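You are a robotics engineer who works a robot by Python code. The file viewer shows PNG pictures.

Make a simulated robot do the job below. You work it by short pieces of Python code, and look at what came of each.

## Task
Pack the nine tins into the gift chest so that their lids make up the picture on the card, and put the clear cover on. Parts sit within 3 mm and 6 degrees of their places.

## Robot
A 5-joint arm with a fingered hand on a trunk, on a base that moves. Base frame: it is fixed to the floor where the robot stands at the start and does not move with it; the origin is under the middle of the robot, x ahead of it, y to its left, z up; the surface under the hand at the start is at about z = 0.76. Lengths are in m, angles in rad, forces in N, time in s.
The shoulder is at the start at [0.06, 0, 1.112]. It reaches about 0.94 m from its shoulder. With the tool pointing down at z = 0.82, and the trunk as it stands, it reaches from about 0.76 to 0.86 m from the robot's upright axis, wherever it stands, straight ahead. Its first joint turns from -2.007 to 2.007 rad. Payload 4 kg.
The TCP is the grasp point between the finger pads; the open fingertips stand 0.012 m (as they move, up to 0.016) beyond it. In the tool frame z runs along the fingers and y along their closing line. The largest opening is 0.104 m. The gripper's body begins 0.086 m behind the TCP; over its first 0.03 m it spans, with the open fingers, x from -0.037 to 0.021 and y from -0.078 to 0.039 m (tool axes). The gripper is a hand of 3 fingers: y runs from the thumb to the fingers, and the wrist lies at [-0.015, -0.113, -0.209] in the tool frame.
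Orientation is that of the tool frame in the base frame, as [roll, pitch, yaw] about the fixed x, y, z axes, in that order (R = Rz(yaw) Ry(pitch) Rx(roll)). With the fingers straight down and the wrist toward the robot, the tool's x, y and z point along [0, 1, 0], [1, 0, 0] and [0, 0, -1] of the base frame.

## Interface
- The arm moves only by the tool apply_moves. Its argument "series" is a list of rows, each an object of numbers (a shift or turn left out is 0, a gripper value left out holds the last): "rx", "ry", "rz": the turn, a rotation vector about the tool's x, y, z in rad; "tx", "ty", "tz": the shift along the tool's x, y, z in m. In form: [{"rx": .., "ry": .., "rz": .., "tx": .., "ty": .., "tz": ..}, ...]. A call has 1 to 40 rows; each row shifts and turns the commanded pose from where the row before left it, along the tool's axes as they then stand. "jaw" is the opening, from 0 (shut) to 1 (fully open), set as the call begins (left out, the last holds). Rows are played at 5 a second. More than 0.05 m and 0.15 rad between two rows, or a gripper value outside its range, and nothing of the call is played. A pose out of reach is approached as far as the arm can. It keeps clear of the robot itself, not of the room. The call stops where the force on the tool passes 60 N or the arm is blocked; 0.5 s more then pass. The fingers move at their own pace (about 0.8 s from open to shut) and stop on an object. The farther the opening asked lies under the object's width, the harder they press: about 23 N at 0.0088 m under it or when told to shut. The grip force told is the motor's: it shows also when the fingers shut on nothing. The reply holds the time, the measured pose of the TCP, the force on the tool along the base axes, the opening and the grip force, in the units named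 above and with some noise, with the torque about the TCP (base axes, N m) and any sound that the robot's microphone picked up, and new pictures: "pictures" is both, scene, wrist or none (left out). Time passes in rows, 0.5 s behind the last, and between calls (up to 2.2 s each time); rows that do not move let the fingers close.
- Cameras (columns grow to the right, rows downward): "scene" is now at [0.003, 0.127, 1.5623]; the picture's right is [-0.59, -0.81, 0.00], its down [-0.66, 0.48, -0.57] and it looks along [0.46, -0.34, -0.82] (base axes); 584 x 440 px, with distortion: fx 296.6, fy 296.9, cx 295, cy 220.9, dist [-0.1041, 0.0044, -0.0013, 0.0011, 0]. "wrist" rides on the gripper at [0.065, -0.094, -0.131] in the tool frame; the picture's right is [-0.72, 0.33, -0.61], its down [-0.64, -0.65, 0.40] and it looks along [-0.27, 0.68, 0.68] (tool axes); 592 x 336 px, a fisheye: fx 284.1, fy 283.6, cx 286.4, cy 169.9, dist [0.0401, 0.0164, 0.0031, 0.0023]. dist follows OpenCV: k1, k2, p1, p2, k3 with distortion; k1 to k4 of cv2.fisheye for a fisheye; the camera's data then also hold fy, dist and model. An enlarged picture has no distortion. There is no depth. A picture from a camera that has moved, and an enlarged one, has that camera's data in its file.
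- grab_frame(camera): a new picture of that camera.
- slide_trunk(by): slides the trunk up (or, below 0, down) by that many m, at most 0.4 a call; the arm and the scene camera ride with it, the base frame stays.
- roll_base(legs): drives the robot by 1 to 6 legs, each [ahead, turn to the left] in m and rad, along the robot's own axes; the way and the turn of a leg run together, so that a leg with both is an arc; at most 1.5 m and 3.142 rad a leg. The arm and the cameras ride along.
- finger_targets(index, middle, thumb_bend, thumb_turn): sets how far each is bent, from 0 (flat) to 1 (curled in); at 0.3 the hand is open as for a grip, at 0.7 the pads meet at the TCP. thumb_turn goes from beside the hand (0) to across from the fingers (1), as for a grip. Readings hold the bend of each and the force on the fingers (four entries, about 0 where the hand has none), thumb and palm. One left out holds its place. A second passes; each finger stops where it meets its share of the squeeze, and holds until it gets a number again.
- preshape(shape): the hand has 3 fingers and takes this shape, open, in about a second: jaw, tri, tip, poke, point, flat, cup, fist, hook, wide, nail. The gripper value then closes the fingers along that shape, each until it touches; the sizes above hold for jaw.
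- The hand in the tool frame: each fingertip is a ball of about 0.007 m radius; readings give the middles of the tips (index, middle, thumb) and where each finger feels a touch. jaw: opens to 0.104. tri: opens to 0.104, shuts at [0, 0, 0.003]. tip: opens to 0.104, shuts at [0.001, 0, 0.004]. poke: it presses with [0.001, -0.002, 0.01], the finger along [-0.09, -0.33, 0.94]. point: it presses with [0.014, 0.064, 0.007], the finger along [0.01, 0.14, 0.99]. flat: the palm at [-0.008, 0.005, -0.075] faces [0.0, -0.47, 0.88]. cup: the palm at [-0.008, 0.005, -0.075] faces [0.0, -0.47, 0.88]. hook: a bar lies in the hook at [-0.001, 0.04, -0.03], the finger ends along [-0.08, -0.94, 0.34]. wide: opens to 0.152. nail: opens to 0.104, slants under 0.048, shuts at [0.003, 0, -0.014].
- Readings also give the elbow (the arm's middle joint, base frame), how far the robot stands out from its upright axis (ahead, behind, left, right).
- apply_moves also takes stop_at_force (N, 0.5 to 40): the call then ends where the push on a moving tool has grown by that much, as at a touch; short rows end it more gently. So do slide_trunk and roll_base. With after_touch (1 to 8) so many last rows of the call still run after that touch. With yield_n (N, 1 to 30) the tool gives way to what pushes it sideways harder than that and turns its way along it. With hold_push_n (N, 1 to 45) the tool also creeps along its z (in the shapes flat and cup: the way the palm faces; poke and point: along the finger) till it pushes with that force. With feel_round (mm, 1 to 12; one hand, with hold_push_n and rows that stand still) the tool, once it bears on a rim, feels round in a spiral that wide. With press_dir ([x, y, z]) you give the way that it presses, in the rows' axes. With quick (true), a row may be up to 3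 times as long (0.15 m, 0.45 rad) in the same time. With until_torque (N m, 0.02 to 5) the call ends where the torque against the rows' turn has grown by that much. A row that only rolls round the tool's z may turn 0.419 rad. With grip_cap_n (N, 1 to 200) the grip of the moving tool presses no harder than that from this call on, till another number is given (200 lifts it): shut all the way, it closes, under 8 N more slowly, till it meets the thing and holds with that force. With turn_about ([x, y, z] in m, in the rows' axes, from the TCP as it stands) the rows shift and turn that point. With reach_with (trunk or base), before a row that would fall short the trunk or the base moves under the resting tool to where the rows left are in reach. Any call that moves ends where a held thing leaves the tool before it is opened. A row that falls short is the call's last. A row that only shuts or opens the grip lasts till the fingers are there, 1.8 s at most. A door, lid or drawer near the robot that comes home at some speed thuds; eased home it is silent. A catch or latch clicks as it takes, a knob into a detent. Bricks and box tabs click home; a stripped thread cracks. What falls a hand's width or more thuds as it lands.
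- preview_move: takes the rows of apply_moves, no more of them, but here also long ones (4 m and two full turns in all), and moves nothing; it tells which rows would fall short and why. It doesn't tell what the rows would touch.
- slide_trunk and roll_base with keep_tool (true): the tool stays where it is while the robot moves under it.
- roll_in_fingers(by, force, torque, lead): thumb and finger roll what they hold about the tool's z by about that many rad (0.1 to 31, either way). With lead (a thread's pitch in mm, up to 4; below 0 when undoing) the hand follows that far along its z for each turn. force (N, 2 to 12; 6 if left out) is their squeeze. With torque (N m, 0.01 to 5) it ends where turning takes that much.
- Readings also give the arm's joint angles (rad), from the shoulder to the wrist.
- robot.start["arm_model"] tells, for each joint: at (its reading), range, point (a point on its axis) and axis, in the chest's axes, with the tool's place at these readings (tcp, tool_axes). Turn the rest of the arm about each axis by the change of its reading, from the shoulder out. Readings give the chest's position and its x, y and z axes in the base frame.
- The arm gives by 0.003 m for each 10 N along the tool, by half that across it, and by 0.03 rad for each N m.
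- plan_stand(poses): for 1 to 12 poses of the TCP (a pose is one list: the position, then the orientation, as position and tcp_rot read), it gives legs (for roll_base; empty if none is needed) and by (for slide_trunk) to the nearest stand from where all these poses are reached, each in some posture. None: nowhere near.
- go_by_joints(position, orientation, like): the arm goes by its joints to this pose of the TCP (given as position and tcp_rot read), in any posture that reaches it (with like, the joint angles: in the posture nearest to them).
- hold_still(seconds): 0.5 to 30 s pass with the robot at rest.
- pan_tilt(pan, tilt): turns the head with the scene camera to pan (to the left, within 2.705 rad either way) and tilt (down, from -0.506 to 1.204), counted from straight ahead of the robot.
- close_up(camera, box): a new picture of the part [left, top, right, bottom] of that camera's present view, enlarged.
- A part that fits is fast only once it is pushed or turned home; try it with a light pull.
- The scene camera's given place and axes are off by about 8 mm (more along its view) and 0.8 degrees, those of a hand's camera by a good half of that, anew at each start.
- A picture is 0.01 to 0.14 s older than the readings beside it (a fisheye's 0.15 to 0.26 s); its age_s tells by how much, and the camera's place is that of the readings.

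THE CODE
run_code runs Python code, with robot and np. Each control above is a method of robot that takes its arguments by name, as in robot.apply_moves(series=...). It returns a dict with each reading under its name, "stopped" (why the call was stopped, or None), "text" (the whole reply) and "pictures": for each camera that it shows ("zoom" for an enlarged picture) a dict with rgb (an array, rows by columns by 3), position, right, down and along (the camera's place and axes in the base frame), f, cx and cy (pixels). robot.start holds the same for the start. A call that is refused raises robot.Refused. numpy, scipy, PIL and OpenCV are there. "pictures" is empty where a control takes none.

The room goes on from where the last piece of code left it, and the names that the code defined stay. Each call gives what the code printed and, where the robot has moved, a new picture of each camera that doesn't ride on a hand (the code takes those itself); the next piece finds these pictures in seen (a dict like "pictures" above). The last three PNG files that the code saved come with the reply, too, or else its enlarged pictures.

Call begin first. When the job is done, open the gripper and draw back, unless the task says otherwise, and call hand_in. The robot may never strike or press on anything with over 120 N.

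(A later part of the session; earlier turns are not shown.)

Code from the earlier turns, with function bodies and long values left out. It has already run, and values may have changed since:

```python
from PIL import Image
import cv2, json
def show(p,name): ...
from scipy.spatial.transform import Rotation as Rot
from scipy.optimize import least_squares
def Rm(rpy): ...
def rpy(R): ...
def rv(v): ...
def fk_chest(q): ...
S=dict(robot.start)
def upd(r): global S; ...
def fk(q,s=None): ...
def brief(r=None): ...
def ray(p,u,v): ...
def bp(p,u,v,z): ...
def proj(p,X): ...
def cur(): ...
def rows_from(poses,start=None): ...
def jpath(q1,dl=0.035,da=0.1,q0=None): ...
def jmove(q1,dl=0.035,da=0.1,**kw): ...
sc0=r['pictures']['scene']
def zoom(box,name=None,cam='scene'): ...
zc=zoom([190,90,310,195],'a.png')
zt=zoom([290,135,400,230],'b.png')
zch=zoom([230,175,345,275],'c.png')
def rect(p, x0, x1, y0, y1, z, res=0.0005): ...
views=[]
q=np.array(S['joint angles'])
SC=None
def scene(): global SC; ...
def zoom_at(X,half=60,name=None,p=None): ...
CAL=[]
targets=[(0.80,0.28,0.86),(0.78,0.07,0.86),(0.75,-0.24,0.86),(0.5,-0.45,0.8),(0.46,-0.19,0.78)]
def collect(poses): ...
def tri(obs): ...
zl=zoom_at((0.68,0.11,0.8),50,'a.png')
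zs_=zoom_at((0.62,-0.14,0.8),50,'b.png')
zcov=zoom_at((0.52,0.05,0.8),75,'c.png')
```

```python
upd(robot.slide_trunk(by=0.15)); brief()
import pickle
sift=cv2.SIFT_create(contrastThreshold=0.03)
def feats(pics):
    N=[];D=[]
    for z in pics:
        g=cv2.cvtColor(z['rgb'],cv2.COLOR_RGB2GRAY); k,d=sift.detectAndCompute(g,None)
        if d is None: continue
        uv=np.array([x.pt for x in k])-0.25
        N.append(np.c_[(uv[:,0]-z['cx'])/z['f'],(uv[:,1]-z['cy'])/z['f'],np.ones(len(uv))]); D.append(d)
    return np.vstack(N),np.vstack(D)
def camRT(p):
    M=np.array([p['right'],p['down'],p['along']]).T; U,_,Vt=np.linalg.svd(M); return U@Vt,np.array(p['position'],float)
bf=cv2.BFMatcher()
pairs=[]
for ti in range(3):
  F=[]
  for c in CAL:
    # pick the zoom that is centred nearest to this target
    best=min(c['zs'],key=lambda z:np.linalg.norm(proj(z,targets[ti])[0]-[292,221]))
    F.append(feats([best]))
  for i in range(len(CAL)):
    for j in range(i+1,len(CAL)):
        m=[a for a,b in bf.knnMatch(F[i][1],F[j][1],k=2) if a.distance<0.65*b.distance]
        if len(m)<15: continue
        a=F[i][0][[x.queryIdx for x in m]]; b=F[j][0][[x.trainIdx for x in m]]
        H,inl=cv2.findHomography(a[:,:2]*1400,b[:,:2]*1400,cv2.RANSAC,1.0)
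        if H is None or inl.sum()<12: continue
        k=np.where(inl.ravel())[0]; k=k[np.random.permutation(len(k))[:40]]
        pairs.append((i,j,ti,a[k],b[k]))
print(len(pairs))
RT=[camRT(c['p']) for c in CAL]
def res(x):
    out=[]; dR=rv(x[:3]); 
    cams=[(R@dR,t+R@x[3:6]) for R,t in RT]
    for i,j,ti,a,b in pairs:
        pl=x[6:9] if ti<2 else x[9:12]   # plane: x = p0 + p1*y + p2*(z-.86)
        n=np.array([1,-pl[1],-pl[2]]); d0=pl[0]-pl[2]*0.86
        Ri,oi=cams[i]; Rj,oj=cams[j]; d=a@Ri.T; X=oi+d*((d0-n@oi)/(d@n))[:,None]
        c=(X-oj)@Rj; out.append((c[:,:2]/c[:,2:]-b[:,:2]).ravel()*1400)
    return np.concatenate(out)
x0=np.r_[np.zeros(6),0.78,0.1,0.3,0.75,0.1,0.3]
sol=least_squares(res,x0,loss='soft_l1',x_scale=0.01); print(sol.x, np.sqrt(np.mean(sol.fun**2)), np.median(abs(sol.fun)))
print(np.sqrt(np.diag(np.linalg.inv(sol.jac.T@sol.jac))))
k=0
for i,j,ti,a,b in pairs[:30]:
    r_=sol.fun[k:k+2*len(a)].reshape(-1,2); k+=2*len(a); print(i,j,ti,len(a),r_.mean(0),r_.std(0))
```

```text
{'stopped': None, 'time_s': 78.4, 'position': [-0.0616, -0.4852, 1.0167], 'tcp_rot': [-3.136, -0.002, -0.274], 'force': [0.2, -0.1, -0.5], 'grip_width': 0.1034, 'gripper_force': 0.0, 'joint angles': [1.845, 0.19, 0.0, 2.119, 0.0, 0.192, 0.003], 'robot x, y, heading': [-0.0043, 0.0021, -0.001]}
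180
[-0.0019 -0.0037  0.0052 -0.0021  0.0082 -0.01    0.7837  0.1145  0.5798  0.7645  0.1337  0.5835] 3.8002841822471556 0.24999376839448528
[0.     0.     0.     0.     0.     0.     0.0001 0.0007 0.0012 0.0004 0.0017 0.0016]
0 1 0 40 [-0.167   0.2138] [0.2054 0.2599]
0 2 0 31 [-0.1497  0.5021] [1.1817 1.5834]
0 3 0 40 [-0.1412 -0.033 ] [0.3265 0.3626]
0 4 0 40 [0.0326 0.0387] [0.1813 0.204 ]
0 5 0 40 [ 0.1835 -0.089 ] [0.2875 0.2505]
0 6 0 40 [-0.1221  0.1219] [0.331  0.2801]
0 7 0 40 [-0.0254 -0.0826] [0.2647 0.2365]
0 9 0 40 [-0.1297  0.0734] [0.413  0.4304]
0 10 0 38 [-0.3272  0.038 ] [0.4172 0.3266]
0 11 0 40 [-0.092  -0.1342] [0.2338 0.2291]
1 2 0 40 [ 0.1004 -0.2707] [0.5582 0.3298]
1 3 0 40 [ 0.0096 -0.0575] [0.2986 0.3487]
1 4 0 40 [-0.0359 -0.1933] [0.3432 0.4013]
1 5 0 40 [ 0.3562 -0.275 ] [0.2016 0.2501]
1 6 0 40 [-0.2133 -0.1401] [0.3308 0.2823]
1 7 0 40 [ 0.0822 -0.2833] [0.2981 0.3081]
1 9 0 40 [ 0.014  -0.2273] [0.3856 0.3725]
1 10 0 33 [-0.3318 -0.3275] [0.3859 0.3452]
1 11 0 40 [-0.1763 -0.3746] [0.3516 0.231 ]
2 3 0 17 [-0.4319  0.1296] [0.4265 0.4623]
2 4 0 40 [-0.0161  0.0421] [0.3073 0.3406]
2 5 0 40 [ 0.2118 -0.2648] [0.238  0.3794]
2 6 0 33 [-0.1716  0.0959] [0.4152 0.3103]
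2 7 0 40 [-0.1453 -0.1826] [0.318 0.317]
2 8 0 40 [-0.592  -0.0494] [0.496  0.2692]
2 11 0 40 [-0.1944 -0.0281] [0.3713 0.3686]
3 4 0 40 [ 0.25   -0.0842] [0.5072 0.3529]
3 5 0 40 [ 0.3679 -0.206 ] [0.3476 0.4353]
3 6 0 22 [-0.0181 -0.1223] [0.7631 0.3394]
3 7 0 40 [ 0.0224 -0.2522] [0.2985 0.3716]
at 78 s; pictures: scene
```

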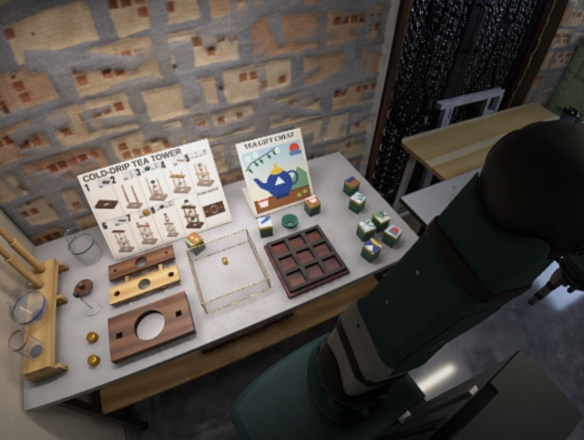

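```python
from scipy.ndimage import map_coordinates, gaussian_filter
XS=sol.x[:6].copy()
def corr(p,x=None):
    x=XS if x is None else x
    R,t=camRT(p); R2=R@rv(x[:3]); q=dict(p); q['position']=t+R@x[3:6]; q['right'],q['down'],q['along']=R2.T
    return q
def Rz(a): return rv([0,0,a])
def sq(c,yaw,h,z,hy=None):
    hy=h if hy is None else hy
    return np.array([[c[0],c[1],z]])+np.array([[h,hy,0],[h,-hy,0],[-h,-hy,0],[-h,hy,0]])@Rz(yaw).T
def loop(P): return [(P[i],P[(i+1)%len(P)]) for i in range(len(P))]
def samples(segs,n=10):
    t=np.linspace(0.12,0.88,n)[:,None]
    P=np.vstack([a+(b-a)*t for a,b in segs]); D=np.vstack([np.tile((b-a)/np.linalg.norm(b-a),(n,1)) for a,b in segs]); return P,D
def find_edges(p,P,D,rng,minc=6):
    if '_g' not in p: p['_g']=gaussian_filter(p['rgb'].astype(np.float32),(0.8,0.8,0))
    uv=proj(p,P); t=proj(p,P+D*0.001)-uv; t/=np.linalg.norm(t,axis=1)[:,None]+1e-12; n=np.c_[-t[:,1],t[:,0]]
    s=np.arange(-rng-1,rng+1.01,0.25); prof=0
    for o in (-2,-1,0,1,2):
        Q=uv[:,None]+n[:,None]*s[None,:,None]+t[:,None]*o
        prof=prof+np.stack([map_coordinates(p['_g'][...,c],[Q[...,1],Q[...,0]],order=1,mode='nearest') for c in range(3)],-1)/5
    g=np.linalg.norm(prof[:,4:]-prof[:,:-4],axis=2); s2=s[2:-2]
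    k=(g*np.exp(-0.5*(s2/(rng*1.0))**2)).argmax(1); idx=np.arange(len(k))
    for _ in range(4):
        kk=np.clip(k,1,len(s2)-2); k=kk+np.argmax(np.stack([g[idx,kk-1],g[idx,kk],g[idx,kk+1]]),0)-1
    H,W=p['rgb'].shape[:2]
    ok=(k>0)&(k<len(s2)-1)&(g[idx,k]>minc)&(uv[:,0]>4)&(uv[:,0]<W-5)&(uv[:,1]>4)&(uv[:,1]<H-5)
    return uv+n*s2[k][:,None],n,ok
def efit(model,x0,pics,free=None,rngs=(10,6,4,3,2),n=10,verbose=True):
    x=np.array(x0,float); free=list(range(len(x))) if free is None else list(free)
    for rng in rngs:
        obs=[]
        for p in pics:
            P,D=samples(model(x,p),n); obs.append(find_edges(p,P,D,rng))
        def f(y):
            xx=x.copy(); xx[free]=y; out=[]
            for p,(e,nn,ok) in zip(pics,obs):
                P,_=samples(model(xx,p),n); out.append((((proj(p,P)-e)*nn).sum(1))[ok])
            return np.concatenate(out)
        s=least_squares(f,x[free],loss='cauchy',f_scale=max(0.5,rng/4),x_scale=0.001); x[free]=s.x
    if verbose: print('fit',x,'n',len(s.fun),'of',sum(len(o[2]) for o in obs),'med',round(float(np.median(abs(s.fun))),2))
    return x
def draw(p,segs,name=None,scale=2,col=(255,0,255)):
    im=cv2.resize(p['rgb'],None,fx=scale,fy=scale,interpolation=cv2.INTER_CUBIC)
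    for a,b in segs:
        uv=(proj(p,np.linspace(a,b,6))+0.5)*scale-0.5
        if np.abs(uv).max()<1e4: cv2.polylines(im,[np.round(uv*16).astype(np.int32)],False,col,1,cv2.LINE_AA,4)
    if name: Image.fromarray(im).save(name)
    return im
def chest_model(x,p=None):
    cx,cy,yaw,zt_,pitch,hp,ho=x[:7]; segs=loop(sq((cx,cy),yaw,ho,zt_))
    for i in (1,0,-1):
        for j in (1,0,-1):
            c=np.array([cx,cy,0])+Rz(yaw)@[i*pitch,j*pitch,0]; segs+=loop(sq(c,yaw,hp,zt_))
    return segs
def near(c,X): return corr(min(c['zs'],key=lambda z:np.linalg.norm(proj(z,X)[0]-[292,221])))
z=corr(zch); C=np.array([bp(z,*uv,0.785) for uv in [(111,179),(333,78),(471,256),(238,376)]]); print(C,C.mean(0))
x0=[*C.mean(0)[:2],-0.11,0.785,0.0605,0.0235,0.096]
xc=efit(chest_model,x0,[z],free=[0,1,2,4,5,6])
pics=[near(CAL[i],targets[4]) for i in (0,1,3,4,7,9,10,11)]
for p in pics: efit(chest_model,xc,[p],free=[0,1,2,4,5,6],rngs=(12,8,6,4,3,2))
```

```text
[[ 0.5574 -0.0868  0.785 ]
 [ 0.5353 -0.2792  0.785 ]
 [ 0.3414 -0.2551  0.785 ]
 [ 0.3639 -0.0671  0.785 ]] [ 0.4495 -0.172   0.785 ]
fit [ 0.4513 -0.1717 -0.1136  0.785   0.0617  0.024   0.0975] n 386 of 400 med 0.01
fit [ 0.4514 -0.1715 -0.1137  0.785   0.0617  0.024   0.0975] n 385 of 400 med 0.01
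fit [ 0.4511 -0.1722 -0.114   0.785   0.0618  0.0239  0.0974] n 388 of 400 med 0.02
fit [ 0.4516 -0.1725 -0.114   0.785   0.0618  0.024   0.0975] n 393 of 400 med 0.02
fit [ 0.4502 -0.1708 -0.114   0.785   0.0616  0.0239  0.0993] n 394 of 400 med 0.02
fit [ 0.4519 -0.1731 -0.1141  0.785   0.0619  0.024   0.0977] n 391 of 400 med 0.01
fit [ 0.4528 -0.1734 -0.1142  0.785   0.0619  0.0241  0.0978] n 397 of 400 med 0.01
fit [ 0.4531 -0.1725 -0.1138  0.785   0.0619  0.0241  0.0977] n 396 of 400 med 0.02
fit [ 0.4524 -0.1725 -0.1138  0.785   0.0619  0.024   0.0977] n 389 of 400 med 0.01
at 78 s; pictures: none, as the robot has not moved
```

```python
pics=[near(CAL[i],targets[4]) for i in (0,1,3,7,9,10,11)]
xc=efit(chest_model,xc,pics,rngs=(6,4,3,2))
p=pics[-1]; draw(p,chest_model(xc),'a.png')
for p in pics: efit(chest_model,xc,[p],free=[0,1,2,4,5,6],rngs=(4,3,2))
Image.fromarray(rect(corr(CAL[0]['p']),0.3,0.75,-0.6,0.2,0.81,0.0006)).save('b.png')
```

```text
fit [ 0.4459 -0.168  -0.1139  0.7943  0.061   0.0237  0.0963] n 2739 of 2800 med 0.02
fit [ 0.446  -0.1679 -0.1137  0.7943  0.061   0.0237  0.0963] n 385 of 400 med 0.01
fit [ 0.446  -0.168  -0.114   0.7943  0.061   0.0237  0.0963] n 388 of 400 med 0.01
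fit [ 0.446  -0.168  -0.114   0.7943  0.061   0.0237  0.0963] n 393 of 400 med 0.02
fit [ 0.4459 -0.168  -0.1141  0.7943  0.061   0.0237  0.0963] n 391 of 400 med 0.02
fit [ 0.446  -0.168  -0.1142  0.7943  0.061   0.0237  0.0963] n 397 of 400 med 0.01
fit [ 0.4459 -0.1679 -0.1137  0.7943  0.061   0.0237  0.0963] n 396 of 400 med 0.03
fit [ 0.4459 -0.168  -0.1137  0.7943  0.061   0.0237  0.0963] n 389 of 400 med 0.01
at 78 s; pictures: a.png, b.png
```

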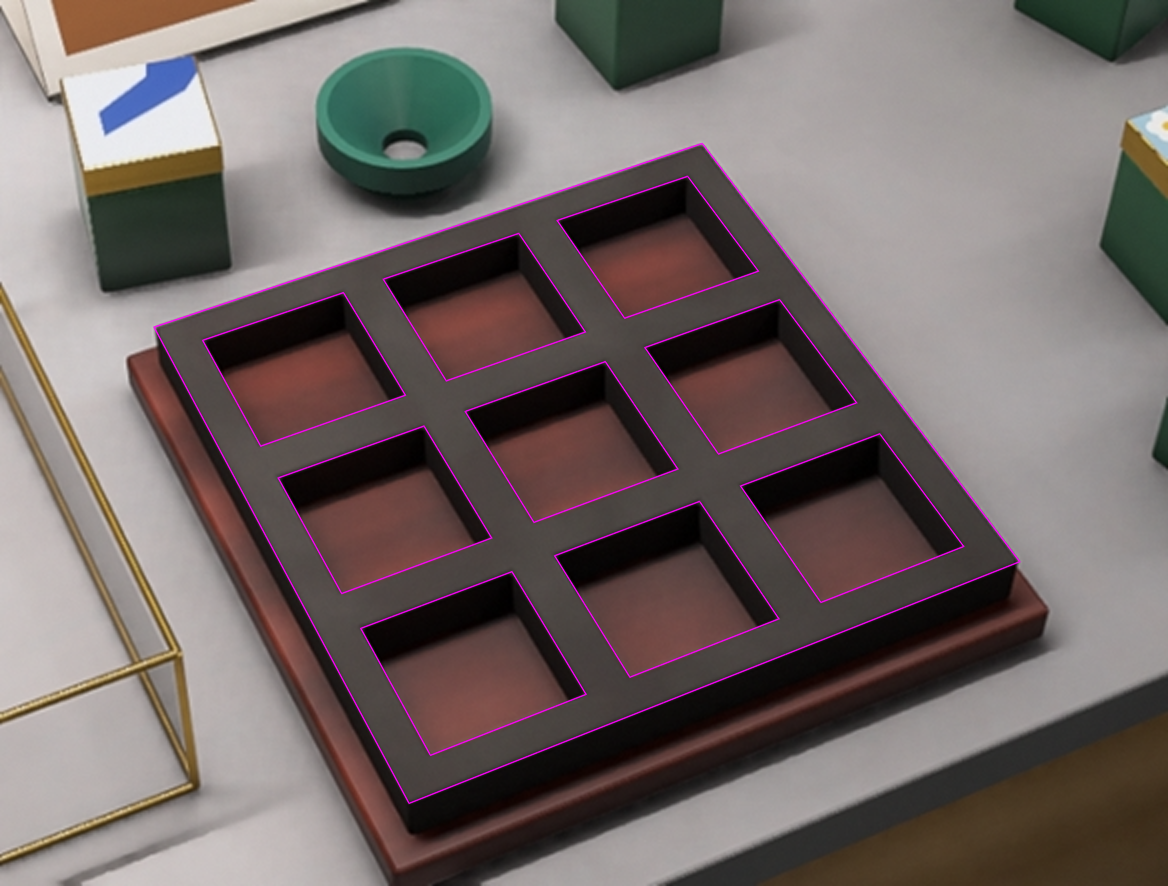

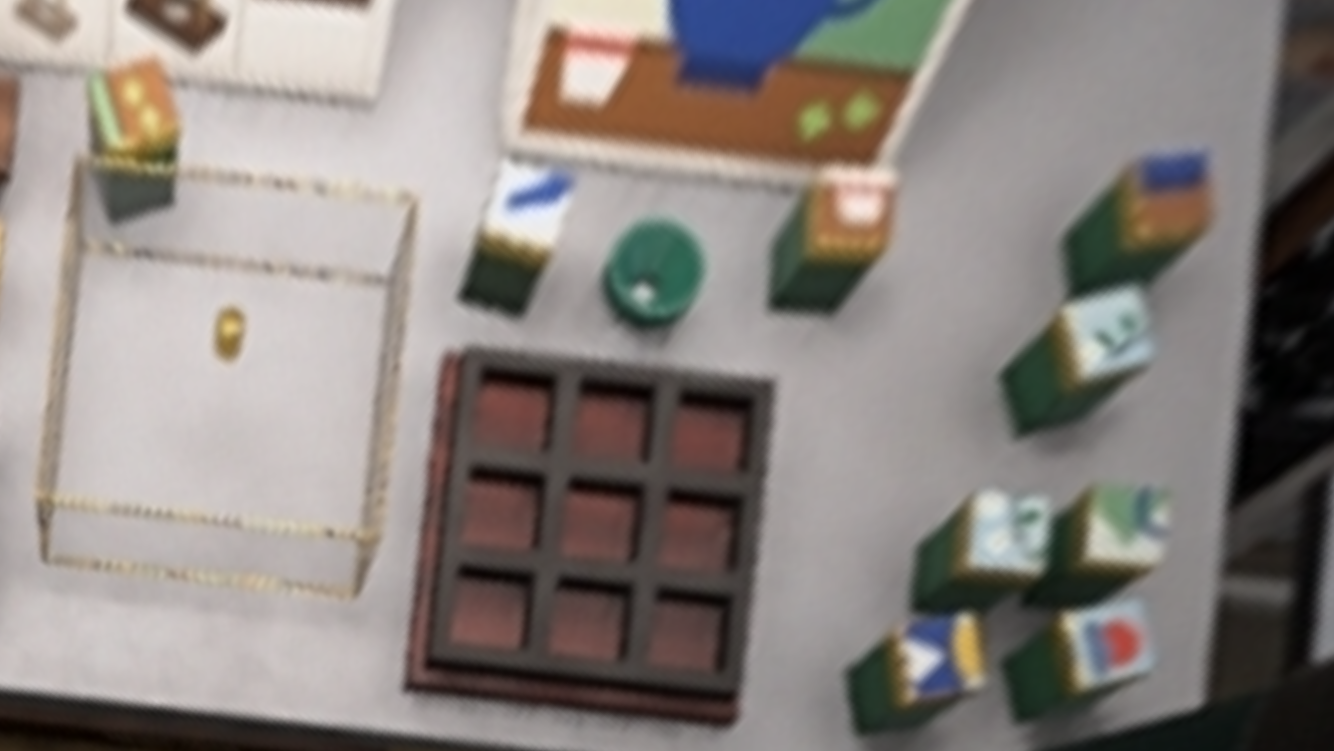

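```python
def tin_segs(x,y,yaw,cam,ztop,h,lid,hb,zb,body=True):
    T=sq((x,y),yaw,h,ztop); L=sq((x,y),yaw,h,ztop-lid); B0=sq((x,y),yaw,hb,zb); B1=sq((x,y),yaw,hb,ztop-lid-0.004)
    segs=loop(T); vis=[]
    for i in range(4):
        j=(i+1)%4; m=(T[i]+T[j])/2; nrm=m-[x,y,ztop]; v=cam-m; vis.append(nrm@v/np.linalg.norm(nrm)/np.linalg.norm(v))
    return T,L,B0,B1,vis
def tin_model_for(x0):
    cache={}
    def model(x,p):
        T,L,B0,B1,vis=tin_segs(x[0],x[1],x[2],np.array(p['position']),*x[3:8])
        vis=cache.setdefault(id(p),vis); segs=[]
        for i in range(4):
            j=(i+1)%4
            if vis[i]<0.0 : segs.append((T[i],T[j]))
            if vis[i]>0.12: segs+= [(L[i],L[j]),(B0[i],B0[j])]
            if vis[i]*vis[j]<0: segs.append((B0[j],B1[j]))
        return segs
    return model
z=corr(zt); zt0=0.82
corn={'foot':[(171,59),(209,34),(247,58),(210,84)],'branch':[(236,107),(281,133),(250,163),(204,136)],'mount':[(358,182),(396,214),(352,241),(311,207)],
'flowers':[(293,227),(332,263),(282,290),(246,250)],'sun':[(402,241),(453,269),(421,305),(369,274)],'center':[(312,312),(362,345),(324,383),(276,347)]}
up={'foot':7,'branch':195,'mount':175,'flowers':85,'sun':-77,'center':-79}
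T0={k:[*np.mean([bp(z,*uv,zt0) for uv in v],0)[:2],np.radians(up[k])] for k,v in corn.items()}
z=corr(zl); P=np.array([bp(z,*uv,zt0) for uv in [(303,153),(356,193),(286,238),(232,198)]]); print(P); T0['leaves']=[*P.mean(0)[:2],np.radians(110)]
z=corr(zs_); P=np.array([bp(z,*uv,zt0) for uv in [(217,183),(299,169),(313,225),(229,240)]]); print(P); T0['spout']=[*P.mean(0)[:2],np.radians(165)]
z=corr(zc); P=np.array([bp(z,*uv,zt0) for uv in [(425,333),(467,314),(492,341),(449,360)]]); print(P); T0['cup']=[*P.mean(0)[:2],np.radians(-3)]
print(T0)
x=np.r_[T0['foot'],zt0,0.022,0.01,0.021,0.765]
x=efit(tin_model_for(x),x,[corr(zt)],free=[0,1,2,4,5,6,7])
pics=[near(CAL[i],targets[3]) for i in (0,2,4,6,8,10,11)]
x=efit(tin_model_for(x),x,pics,rngs=(10,8,6,4,3,2))
Image.fromarray(np.hstack([draw(p,tin_model_for(x)(x,p),scale=1) for p in (pics[0],pics[2],pics[-1])])).save('a.png')
```

```text
[[0.7032 0.1053 0.82  ]
 [0.6599 0.0909 0.82  ]
 [0.6478 0.1311 0.82  ]
 [0.6901 0.1465 0.82  ]]
[[ 0.643  -0.1002  0.82  ]
 [ 0.63   -0.1419  0.82  ]
 [ 0.5883 -0.1279  0.82  ]
 [ 0.6011 -0.0865  0.82  ]]
[[ 0.6363 -0.2869  0.82  ]
 [ 0.6328 -0.3304  0.82  ]
 [ 0.5926 -0.3275  0.82  ]
 [ 0.597  -0.2841  0.82  ]]
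{'foot': [np.float64(0.622328550226563), np.float64(-0.49468777753756954), np.float64(0.12217304763960307)], 'branch': [np.float64(0.5384337429859535), np.float64(-0.45657784497443954), np.float64(3.4033920413889427)], 'mount': [np.float64(0.42607702365514266), np.float64(-0.46807911859735596), np.float64(3.0543261909900767)], 'flowers': [np.float64(0.42214184933647186), np.float64(-0.39708716003735833), np.float64(1.4835298641951802)], 'sun': [np.float64(0.3573494674478302), np.float64(-0.45790356326170273), np.float64(-1.3439035240356338)], 'center': [np.float64(0.34856082333219923), np.float64(-0.35725487290718544), np.float64(-1.3788101090755203)], 'leaves': [np.float64(0.6752633677064317), np.float64(0.11845050574806029), np.float64(1.9198621771937625)], 'spout': [np.float64(0.61561708942566), np.float64(-0.11414845933271844), np.float64(2.8797932657906435)], 'cup': [np.float64(0.6146812516509961), np.float64(-0.30720199502427453), np.float64(-0.05235987755982989)]}
fit [ 0.6229 -0.4952  0.0963  0.82    0.0222  0.0116  0.0214  0.7632] n 72 of 80 med 0.06
fit [ 0.6237 -0.4958  0.0983  0.8186  0.0226  0.0107  0.0214  0.7619] n 508 of 560 med 0.03
at 78 s; pictures: a.png
```

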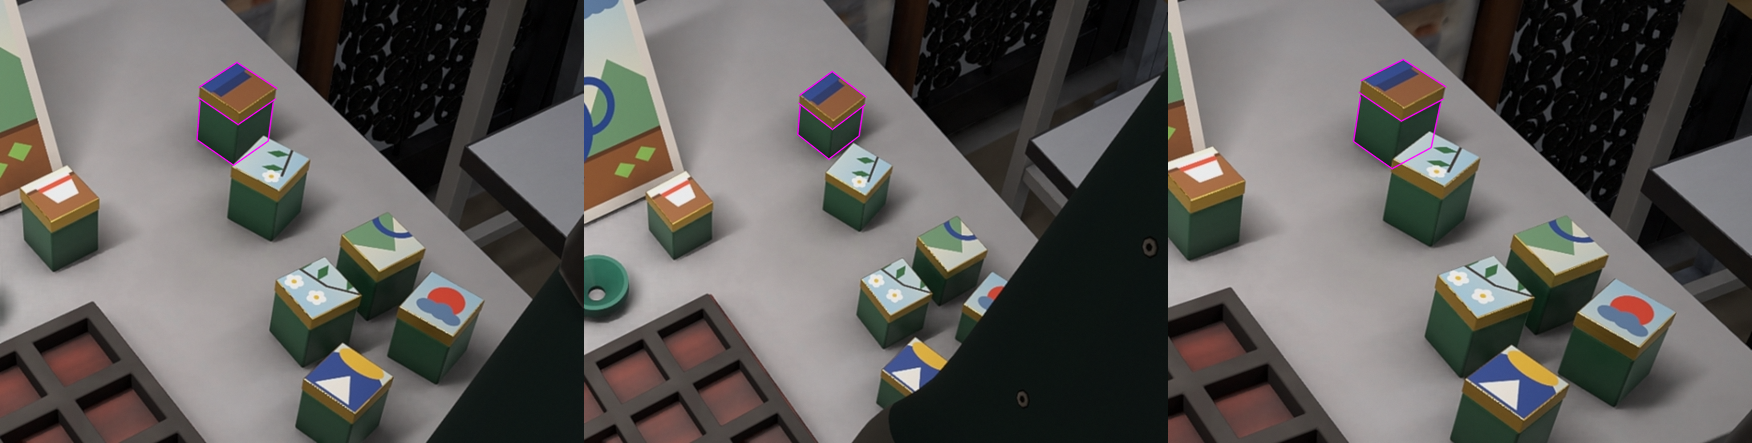

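```python
TS=x[3:8].copy()
for k in ('branch','cup','flowers'):
    x=np.r_[T0[k],TS]; pp=[near(CAL[i],(*T0[k][:2],0.8)) for i in (0,2,4,8,10,11)]
    efit(tin_model_for(x),x,pp)
def fit_tin(t0,pics,rngs=(10,7,5,3,2),zoff=None,verbose=False):
    x=np.r_[t0[:3],TS]
    if zoff is not None: x[3]+=zoff; x[7]+=zoff
    return efit(tin_model_for(x),x,pics,free=[0,1,2],rngs=rngs,verbose=verbose)[:3]
TINS={}
for k in T0:
    pp=[near(CAL[i],(*T0[k][:2],0.8)) for i in (0,2,11)] if k!='leaves' else [corr(zl),corr(zcov)]
    TINS[k]=fit_tin(T0[k],pp,verbose=True); print(k,TINS[k][:2],np.degrees(TINS[k][2]))
def lidimg(p,t,z=None,n=200,h=0.0226):
    z=TS[0] if z is None else z
    s=np.linspace(h,-h,n); A,B=np.meshgrid(s,s,indexing='ij'); P=np.c_[A.ravel(),B.ravel(),np.zeros(n*n)]@Rz(t[2]).T+[t[0],t[1],z]
    uv=proj(p,P).astype(np.float32).reshape(n,n,2); return cv2.remap(p['rgb'],uv[...,0],uv[...,1],cv2.INTER_CUBIC)
LAY=[['flowers','branch','sun'],['spout','center','mount'],['cup','foot','leaves']]
src={k:corr(zt) for k in T0}; src['leaves']=corr(zl); src['spout']=corr(zs_); src['cup']=corr(zc)
mos=np.vstack([np.hstack([lidimg(src[k],TINS[k]) for k in row]) for row in LAY])
H=cv2.getPerspectiveTransform(np.float32([(140,159),(385,78),(452,318),(234,412)]),np.float32([(0,0),(600,0),(600,600),(0,600)]))
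Image.fromarray(np.hstack([mos,cv2.warpPerspective(zc['rgb'],H,(600,600))])).save('a.png')
```

```text
fit [ 0.5409 -0.458   3.396   0.8191  0.0222  0.0115  0.0215  0.762 ] n 476 of 480 med 0.12
fit [ 0.6154 -0.3072 -0.0605  0.8192  0.0223  0.0112  0.0214  0.759 ] n 315 of 480 med 0.3
fit [ 0.4228 -0.3982  1.4586  0.8195  0.0219  0.012   0.0214  0.7623] n 447 of 480 med 0.23
fit [ 0.6237 -0.4958  0.0975  0.8186  0.0226  0.0107  0.0214  0.7619] n 214 of 240 med 0.02
foot [ 0.6237 -0.4958] 5.586540177775876
fit [ 0.5409 -0.458   3.3898  0.8186  0.0226  0.0107  0.0214  0.7619] n 240 of 240 med 0.23
branch [ 0.5409 -0.458 ] 194.2232570708824
fit [ 0.4272 -0.4681  3.0472  0.8186  0.0226  0.0107  0.0214  0.7619] n 211 of 240 med 0.24
mount [ 0.4272 -0.4681] 174.59093111796773
fit [ 0.4231 -0.3984  1.4582  0.8186  0.0226  0.0107  0.0214  0.7619] n 226 of 240 med 0.23
flowers [ 0.4231 -0.3984] 83.54895412597413
fit [ 0.3575 -0.4583 -1.3553  0.8186  0.0226  0.0107  0.0214  0.7619] n 234 of 240 med 0.25
sun [ 0.3575 -0.4583] -77.65372499478653
fit [ 0.3494 -0.3581 -1.4223  0.8186  0.0226  0.0107  0.0214  0.7619] n 193 of 240 med 0.25
center [ 0.3494 -0.3581] -81.49449492247193
fit [0.6778 0.1198 1.8939 0.8186 0.0226 0.0107 0.0214 0.7619] n 157 of 160 med 0.24
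leaves [0.6778 0.1198] 108.51444600399228
fit [ 0.6172 -0.1142  2.8454  0.8186  0.0226  0.0107  0.0214  0.7619] n 136 of 180 med 0.23
spout [ 0.6172 -0.1142] 163.02758466496493
fit [ 0.6157 -0.3073 -0.0548  0.8186  0.0226  0.0107  0.0214  0.7619] n 135 of 240 med 0.13
cup [ 0.6157 -0.3073] -3.1400106840822377
at 78 s; pictures: a.png
```

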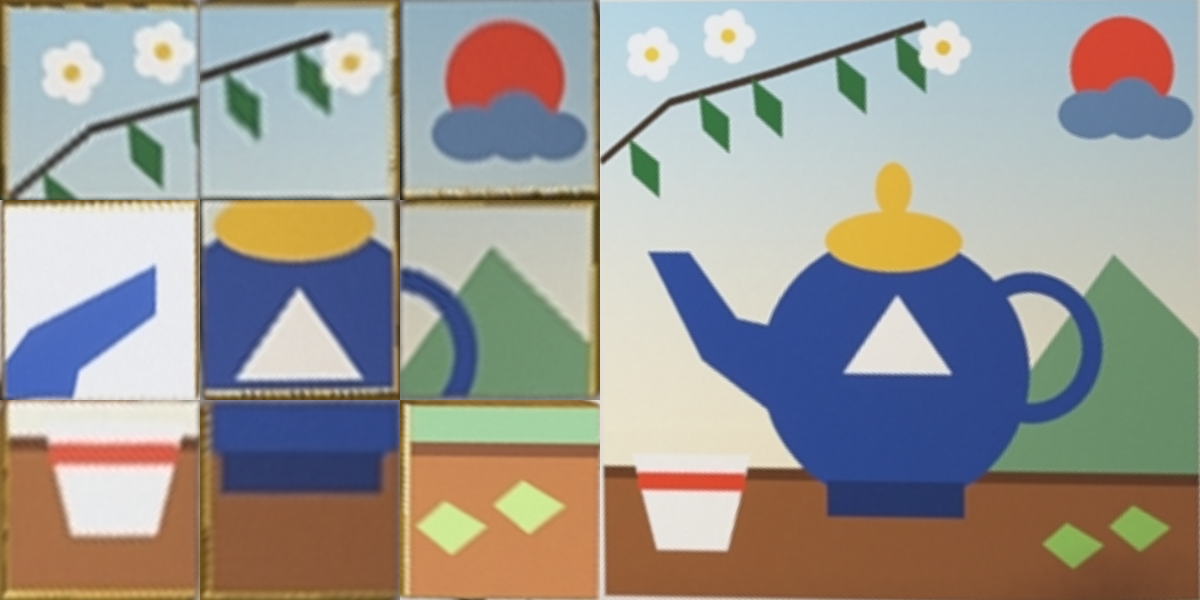

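```python
TINS['spout'][2]-=np.pi/2
q=np.array(S['joint angles']); q[0]=0.0
jmove(q)
cam=np.array([0.03,0.17,1.58]); best=[]
rng_=np.random.default_rng(0)
def f(y):
    q=np.array([y[0],y[1],0,y[2],0,y[3],y[4]]); p,R=fk(q); v=p-cam; v/=np.linalg.norm(v)
    return np.r_[R[:,1]@v,R[:,2]@v,(p-[0.55,0.05,1.2])*1.0]
for r0 in (1.3,-1.3):
    s=least_squares(f,[0,0.1,1.8,0,r0],bounds=([-1,-0.2,0.5,-1.5,-2.9],[1,1,2.5,1.5,2.9])); print(s.x,s.fun)
    best.append(s.x)
y=best[0]; q=np.array([y[0],y[1],0,y[2],0,y[3],y[4]])
print(np.array([p for p,R in jpath(q)])[::3])
```

```text
[-0.2682 -0.2     2.5    -1.5     1.2346] [ 0.2118  0.3107 -0.0899  0.0993  0.2084]
[-0.4222 -0.2     2.5    -1.5    -2.0393] [ 0.1867  0.275  -0.0861  0.089   0.2082]
[[0.5587 0.0147 1.0148]
 [0.5868 0.0386 1.0519]
 [0.6054 0.0634 1.0985]
 [0.612  0.0877 1.1524]
 [0.605  0.11   1.2109]
 [0.5834 0.1286 1.2705]
 [0.5476 0.142  1.3278]
 [0.4988 0.1488 1.3791]]
at 84 s; pictures: scene
```

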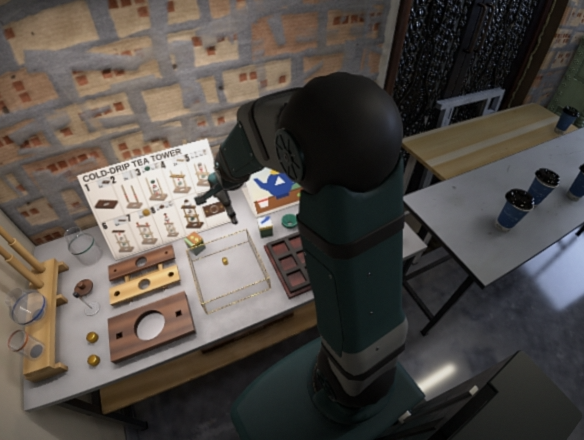

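```python
def f(y):
    q=np.array([y[0],y[1],0,y[2],0,y[3],y[4]]); p,R=fk(q); v=p-cam; v/=np.linalg.norm(v)
    return np.r_[R[:,1]@v,R[:,2]@v,(p-[0.55,0.0,1.08])*3.0]
best=[]
for r0 in (1.5,-1.5):
    s=least_squares(f,[0,0.5,1.3,1.5,r0],bounds=([-1,-0.2,0.3,-1.5,-2.9],[1,1.2,2.5,1.9,2.9])); print(s.x,s.fun)
    best.append(s.x)
y=best[0]; q=np.array([y[0],y[1],0,y[2],0,y[3],y[4]])
print(np.array([p for p,R in jpath(q)])[::3])
```

```text
[0.0761 0.7127 1.1785 1.9    1.7579] [ 0.0778  0.1049 -0.048  -0.0139 -0.0399]
[-0.0519  0.8293  1.0597  1.9    -1.2927] [ 0.0953  0.1321 -0.08   -0.0185 -0.0476]
[[0.5587 0.0147 1.0148]
 [0.5593 0.0174 1.0096]
 [0.5585 0.0189 1.009 ]
 [0.5567 0.0189 1.0122]
 [0.5541 0.0172 1.0187]
 [0.5505 0.0137 1.0281]
 [0.5455 0.0083 1.0401]
 [0.5391 0.0011 1.055 ]]
at 84 s; pictures: none, as the robot has not moved
```

```python
y=best[0]; q=np.array([y[0],y[1],0,y[2],0,1.8,y[4]])
r=jmove(q); brief()
upd(robot.pan_tilt(pan=-0.3,tilt=0.8))
def still(jaw=None,n=3,**kw):
    if jaw is not None: kw['jaw']=jaw
    return upd(robot.apply_moves(series=[{}]*n,**kw))
def toolview(p,xoff=0.0,res=0.00025):
    P0,R=cur(); ys=np.arange(-0.09,0.09,res); zs=np.arange(-0.13,0.03,res); Z,Y=np.meshgrid(zs,ys,indexing='ij')
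    P=np.c_[np.full(Z.size,xoff),Y.ravel(),Z.ravel()]@R.T+P0
    uv=proj(p,P).astype(np.float32).reshape(len(zs),len(ys),2); im=cv2.remap(p['rgb'],uv[...,0],uv[...,1],cv2.INTER_CUBIC)
    im=(255*(im/255.)**0.6).astype(np.uint8)
    for t in S['fingertips']: cv2.circle(im,(int((t[1]+0.09)/res),int((t[2]+0.13)/res)),int(0.007/res),(255,0,255),1)
    for yy in (-0.0388,-0.0222,0.0222,0.0388): cv2.line(im,(int((yy+0.09)/res),400),(int((yy+0.09)/res),640),(0,255,0),1)
    return im
ims=[]
for sh in ('jaw','tip','tri'):
    upd(robot.preshape(shape=sh)); still(jaw=0.43,n=6); print(sh,S['grip_width'],S['bend'],S['fingertips'])
    scene(); P0,R=cur(); z=corr(zoom_at(P0-R[:,2]*0.05,70)); ims.append(toolview(z))
Image.fromarray(np.hstack(ims)).save('a.png'); show(z,'b.png')
```

```text
{'stopped': None, 'time_s': 89.3, 'position': [0.5557, -0.0066, 1.0549], 'tcp_rot': [-2.61, 0.534, -0.297], 'force': [-0.4, 0.1, -0.2], 'grip_width': 0.1034, 'gripper_force': 0.0, 'joint angles': [0.079, 0.709, 0.0, 1.185, 0.0, 1.792, 1.759], 'robot x, y, heading': [-0.0043, 0.0021, -0.001]}
jaw 0.0444 [0.53, 0.53, 0.54, 1.0] [[0.006, 0.0288, 0.0038], [-0.011, 0.0296, 0.0045], [-0.0002, -0.0299, 0.0039]]
tip 0.0431 [0.52, 0.93, 0.55, 1.0] [[0.0002, 0.0293, 0.0043], [-0.0089, -0.0046, -0.0463], [0.0003, -0.0298, 0.0027]]
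tri 0.0448 [0.53, 0.53, 0.52, 1.0] [[0.0088, 0.029, 0.0038], [-0.0093, 0.0306, 0.0041], [0.0, -0.0297, 0.0035]]
at 101 s; pictures: scene, b.png
```

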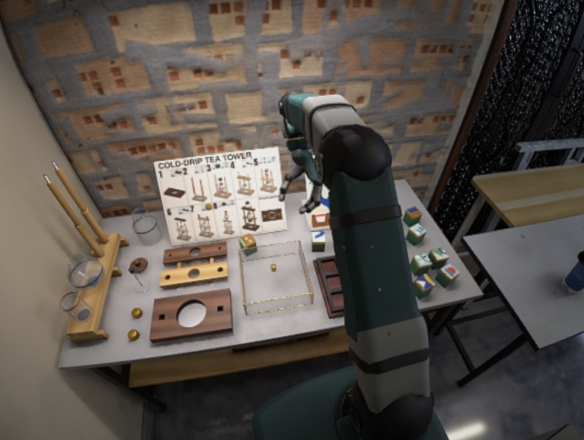

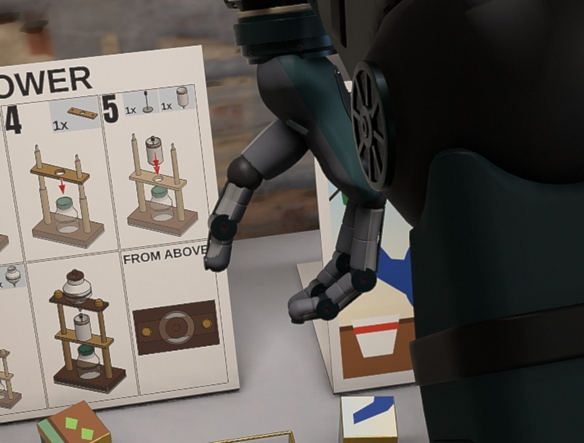

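View /workdir/runs/start0/a.png

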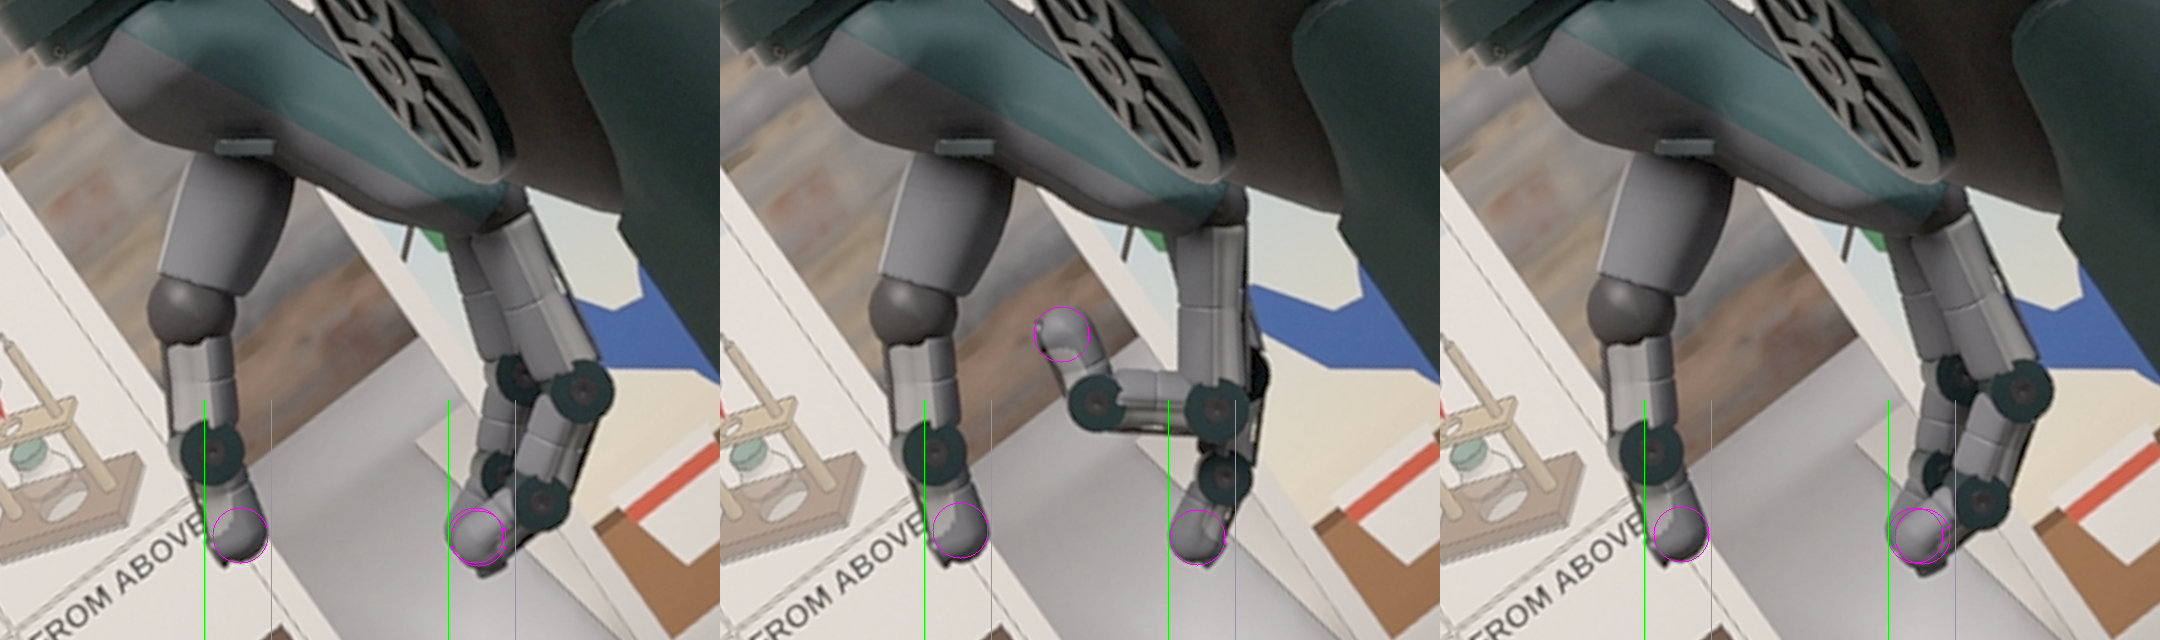

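```python
print(fk(S['joint angles'])[0]-S['position'], Rot.from_matrix(fk(S['joint angles'])[1].T@Rm(S['tcp_rot'])).as_rotvec())
QH=np.array([0,0.194,0,2.11,0,0.194,0.0])
jmove(QH); brief()
print(fk(S['joint angles'])[0]-S['position'], Rot.from_matrix(fk(S['joint angles'])[1].T@Rm(S['tcp_rot'])).as_rotvec())
V=[]
for pan in (1.0,2.2,-2.6):
    V.append(corr(upd(robot.pan_tilt(pan=pan,tilt=1.2))['pictures']['scene']))
ims=[]
for p in V:
    segs=[]
    for rad,zz in ((0.286,0.3),(0.286,0.05),(0.326,0.1)):
        a=np.linspace(0,2*np.pi,37); P=np.c_[rad*np.cos(a),rad*np.sin(a),np.full(37,zz)]; segs+=[(P[i],P[i+1]) for i in range(0,36,2)]
    q=dict(p); q['rgb']=(255*(p['rgb']/255.)**0.55).astype(np.uint8); ims.append(draw(q,segs,scale=1))
Image.fromarray(np.hstack(ims)).save('a.png')
```

```text
[-0.0006 -0.0011  0.0004] [-0.0012 -0.0023 -0.0003]
{'stopped': None, 'time_s': 105.4, 'position': [0.5631, 0.0184, 1.0183], 'tcp_rot': [-3.139, -0.004, 1.57], 'force': [1.0, -0.5, 0.6], 'grip_width': 0.0448, 'gripper_force': 0.0, 'joint angles': [-0.003, 0.192, 0.0, 2.112, 0.0, 0.194, 0.007], 'robot x, y, heading': [-0.0043, 0.0021, -0.001]}
[-0.0004 -0.0019 -0.0004] [ 0.0002 -0.0002 -0.0018]
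at 113 s; pictures: scene, a.png
```

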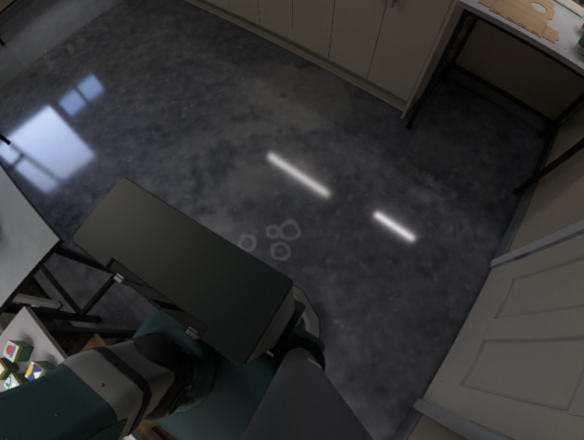

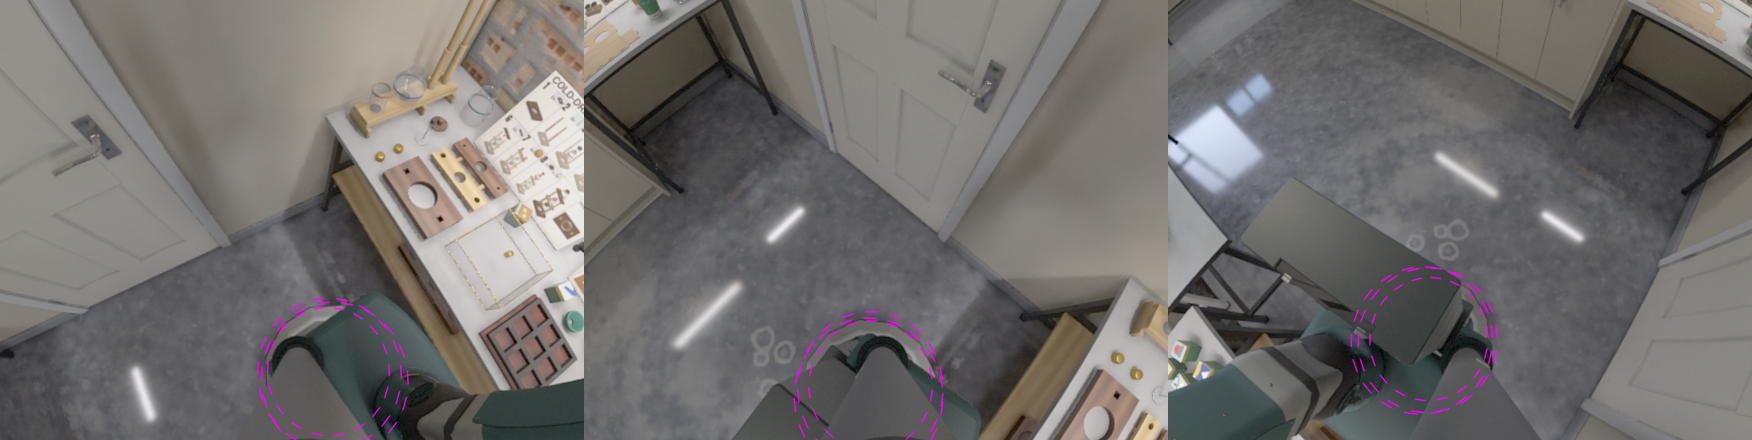

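```python
def floor_model(x,p=None):
    cx,cy,yaw,zt_,pitch,hp,ho=xc; segs=[]
    for i in (1,0,-1):
        for j in (1,0,-1):
            c=np.array([cx,cy,0])+Rz(yaw)@[i*pitch,j*pitch,0]; P=sq(c,yaw,hp,x[0]); segs.append((P[0]*.9+P[1]*.1,P[1]*.9+P[0]*.1))
    return segs
pics=[near(CAL[i],targets[4]) for i in (0,1,3,7,9,10,11)]
print(efit(floor_model,[0.777],pics))
def plate_model(x,p=None):
    P=sq(xc[:2],xc[2],x[0],x[1]); B=sq(xc[:2],xc[2],x[0],x[2]); return [(P[2],P[3]),(P[3],P[0]),(B[2],B[3])]
print(efit(plate_model,[0.104,0.775,0.762],pics))
z=corr(zcov)
top=[(114,136),(378,52),(470,242),(168,354)]; bot=[(141,189),(387,108),(477,295),(195,404)]
B=np.array([bp(z,*uv,0.763) for uv in bot]); print(B,B.mean(0),[np.linalg.norm(B[i]-B[i-1]) for i in range(4)])
for zz in (0.83,0.835,0.84):
    T=np.array([bp(z,*uv,zz) for uv in top]); print(zz,T.mean(0),[round(np.linalg.norm(T[i]-T[i-1]),4) for i in range(4)],np.degrees(np.arctan2(*(T[0]+T[1]-T[2]-T[3])[1::-1])))
for zz in (0.85,0.855,0.86,0.865): print(zz,bp(z,277,166,zz))
print('funnel',bp(corr(zs_),427,197,0.785))
p=corr(CAL[11]['p']); print('edge',[bp(p,*uv,0.762) for uv in [(0,393),(290,283),(437,213)]])
print('poster',bp(corr(zl),0,276,0.762),bp(corr(zl),550,113,0.762),'card',bp(corr(zs_),208,195,0.762),bp(corr(zs_),520,106,0.762))
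p=corr(sc0); print('grey',[bp(p,*uv,0.762) for uv in [(465,240),(382,158)]])
```

```text
fit [0.7738] n 626 of 630 med 1.24
[0.7738]
fit [0.1095 0.7855 0.7629] n 179 of 210 med 0.47
[0.1095 0.7855 0.7629]
[[ 0.6367  0.1515  0.763 ]
 [ 0.6146 -0.0447  0.763 ]
 [ 0.4159 -0.0225  0.763 ]
 [ 0.4382  0.1753  0.763 ]] [0.5264 0.0649 0.763 ] [np.float64(0.1999471575619909), np.float64(0.19751147670988506), np.float64(0.1999892971127046), np.float64(0.19910731609359736)]
0.83 [0.5225 0.0649 0.83  ] [np.float64(0.1968), np.float64(0.1985), np.float64(0.1981), np.float64(0.1977)] -6.675434274095028
0.835 [0.5181 0.0655 0.835 ] [np.float64(0.1951), np.float64(0.1968), np.float64(0.1964), np.float64(0.1961)] -6.6754342740950205
0.84 [0.5138 0.0661 0.84  ] [np.float64(0.1935), np.float64(0.1951), np.float64(0.1948), np.float64(0.1944)] -6.675434274095026
0.85 [0.5245 0.0652 0.85  ]
0.855 [0.52   0.0658 0.855 ]
0.86 [0.5155 0.0664 0.86  ]
0.865 [0.5109 0.067  0.865 ]
funnel [ 0.6087 -0.2071  0.785 ]
edge [array([0.4081, 0.6877, 0.762 ]), array([ 0.3287, -0.043 ,  0.762 ]), array([ 0.2947, -0.5532,  0.762 ])]
poster [0.7639 0.2707 0.762 ] [ 0.7262 -0.0323  0.762 ] card [ 0.698  -0.1141  0.762 ] [ 0.67   -0.3078  0.762 ]
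grey [array([ 0.0533, -0.6064,  0.762 ]), array([ 0.4889, -0.6714,  0.762 ])]
at 113 s; pictures: none, as the robot has not moved
```

```python
for z0 in (0.776,0.78): efit(floor_model,[z0],pics,rngs=(4,3,2,2))
efit(plate_model,[0.106,0.776,0.762],pics,rngs=(4,3,2))
def cover_model(x,p=None):
    T=sq(x[:2],x[2],x[3],x[4]); B=sq(x[:2],x[2],x[3],x[5]); return loop(T)+loop(B)+[(T[i],B[i]) for i in range(4)]
xcov=np.array([0.526,0.065,xc[2],0.0997,0.826,0.763])
z=corr(zcov); k=[(np.array([0.526,0.065,0.826]),np.array([0.526,0.065,0.848]))]+loop(sq((0.526,0.065),0.4,0.007,0.848))
draw(z,cover_model(xcov)+k,'a.png')
p=pics[-1]; draw(p,floor_model([0.778])+plate_model([0.106,0.776,0.762]),'b.png')
```

```text
fit [0.7738] n 626 of 630 med 1.25
fit [0.7737] n 626 of 630 med 1.22
fit [0.1095 0.7855 0.7629] n 179 of 210 med 0.44
at 113 s; pictures: a.png, b.png
```

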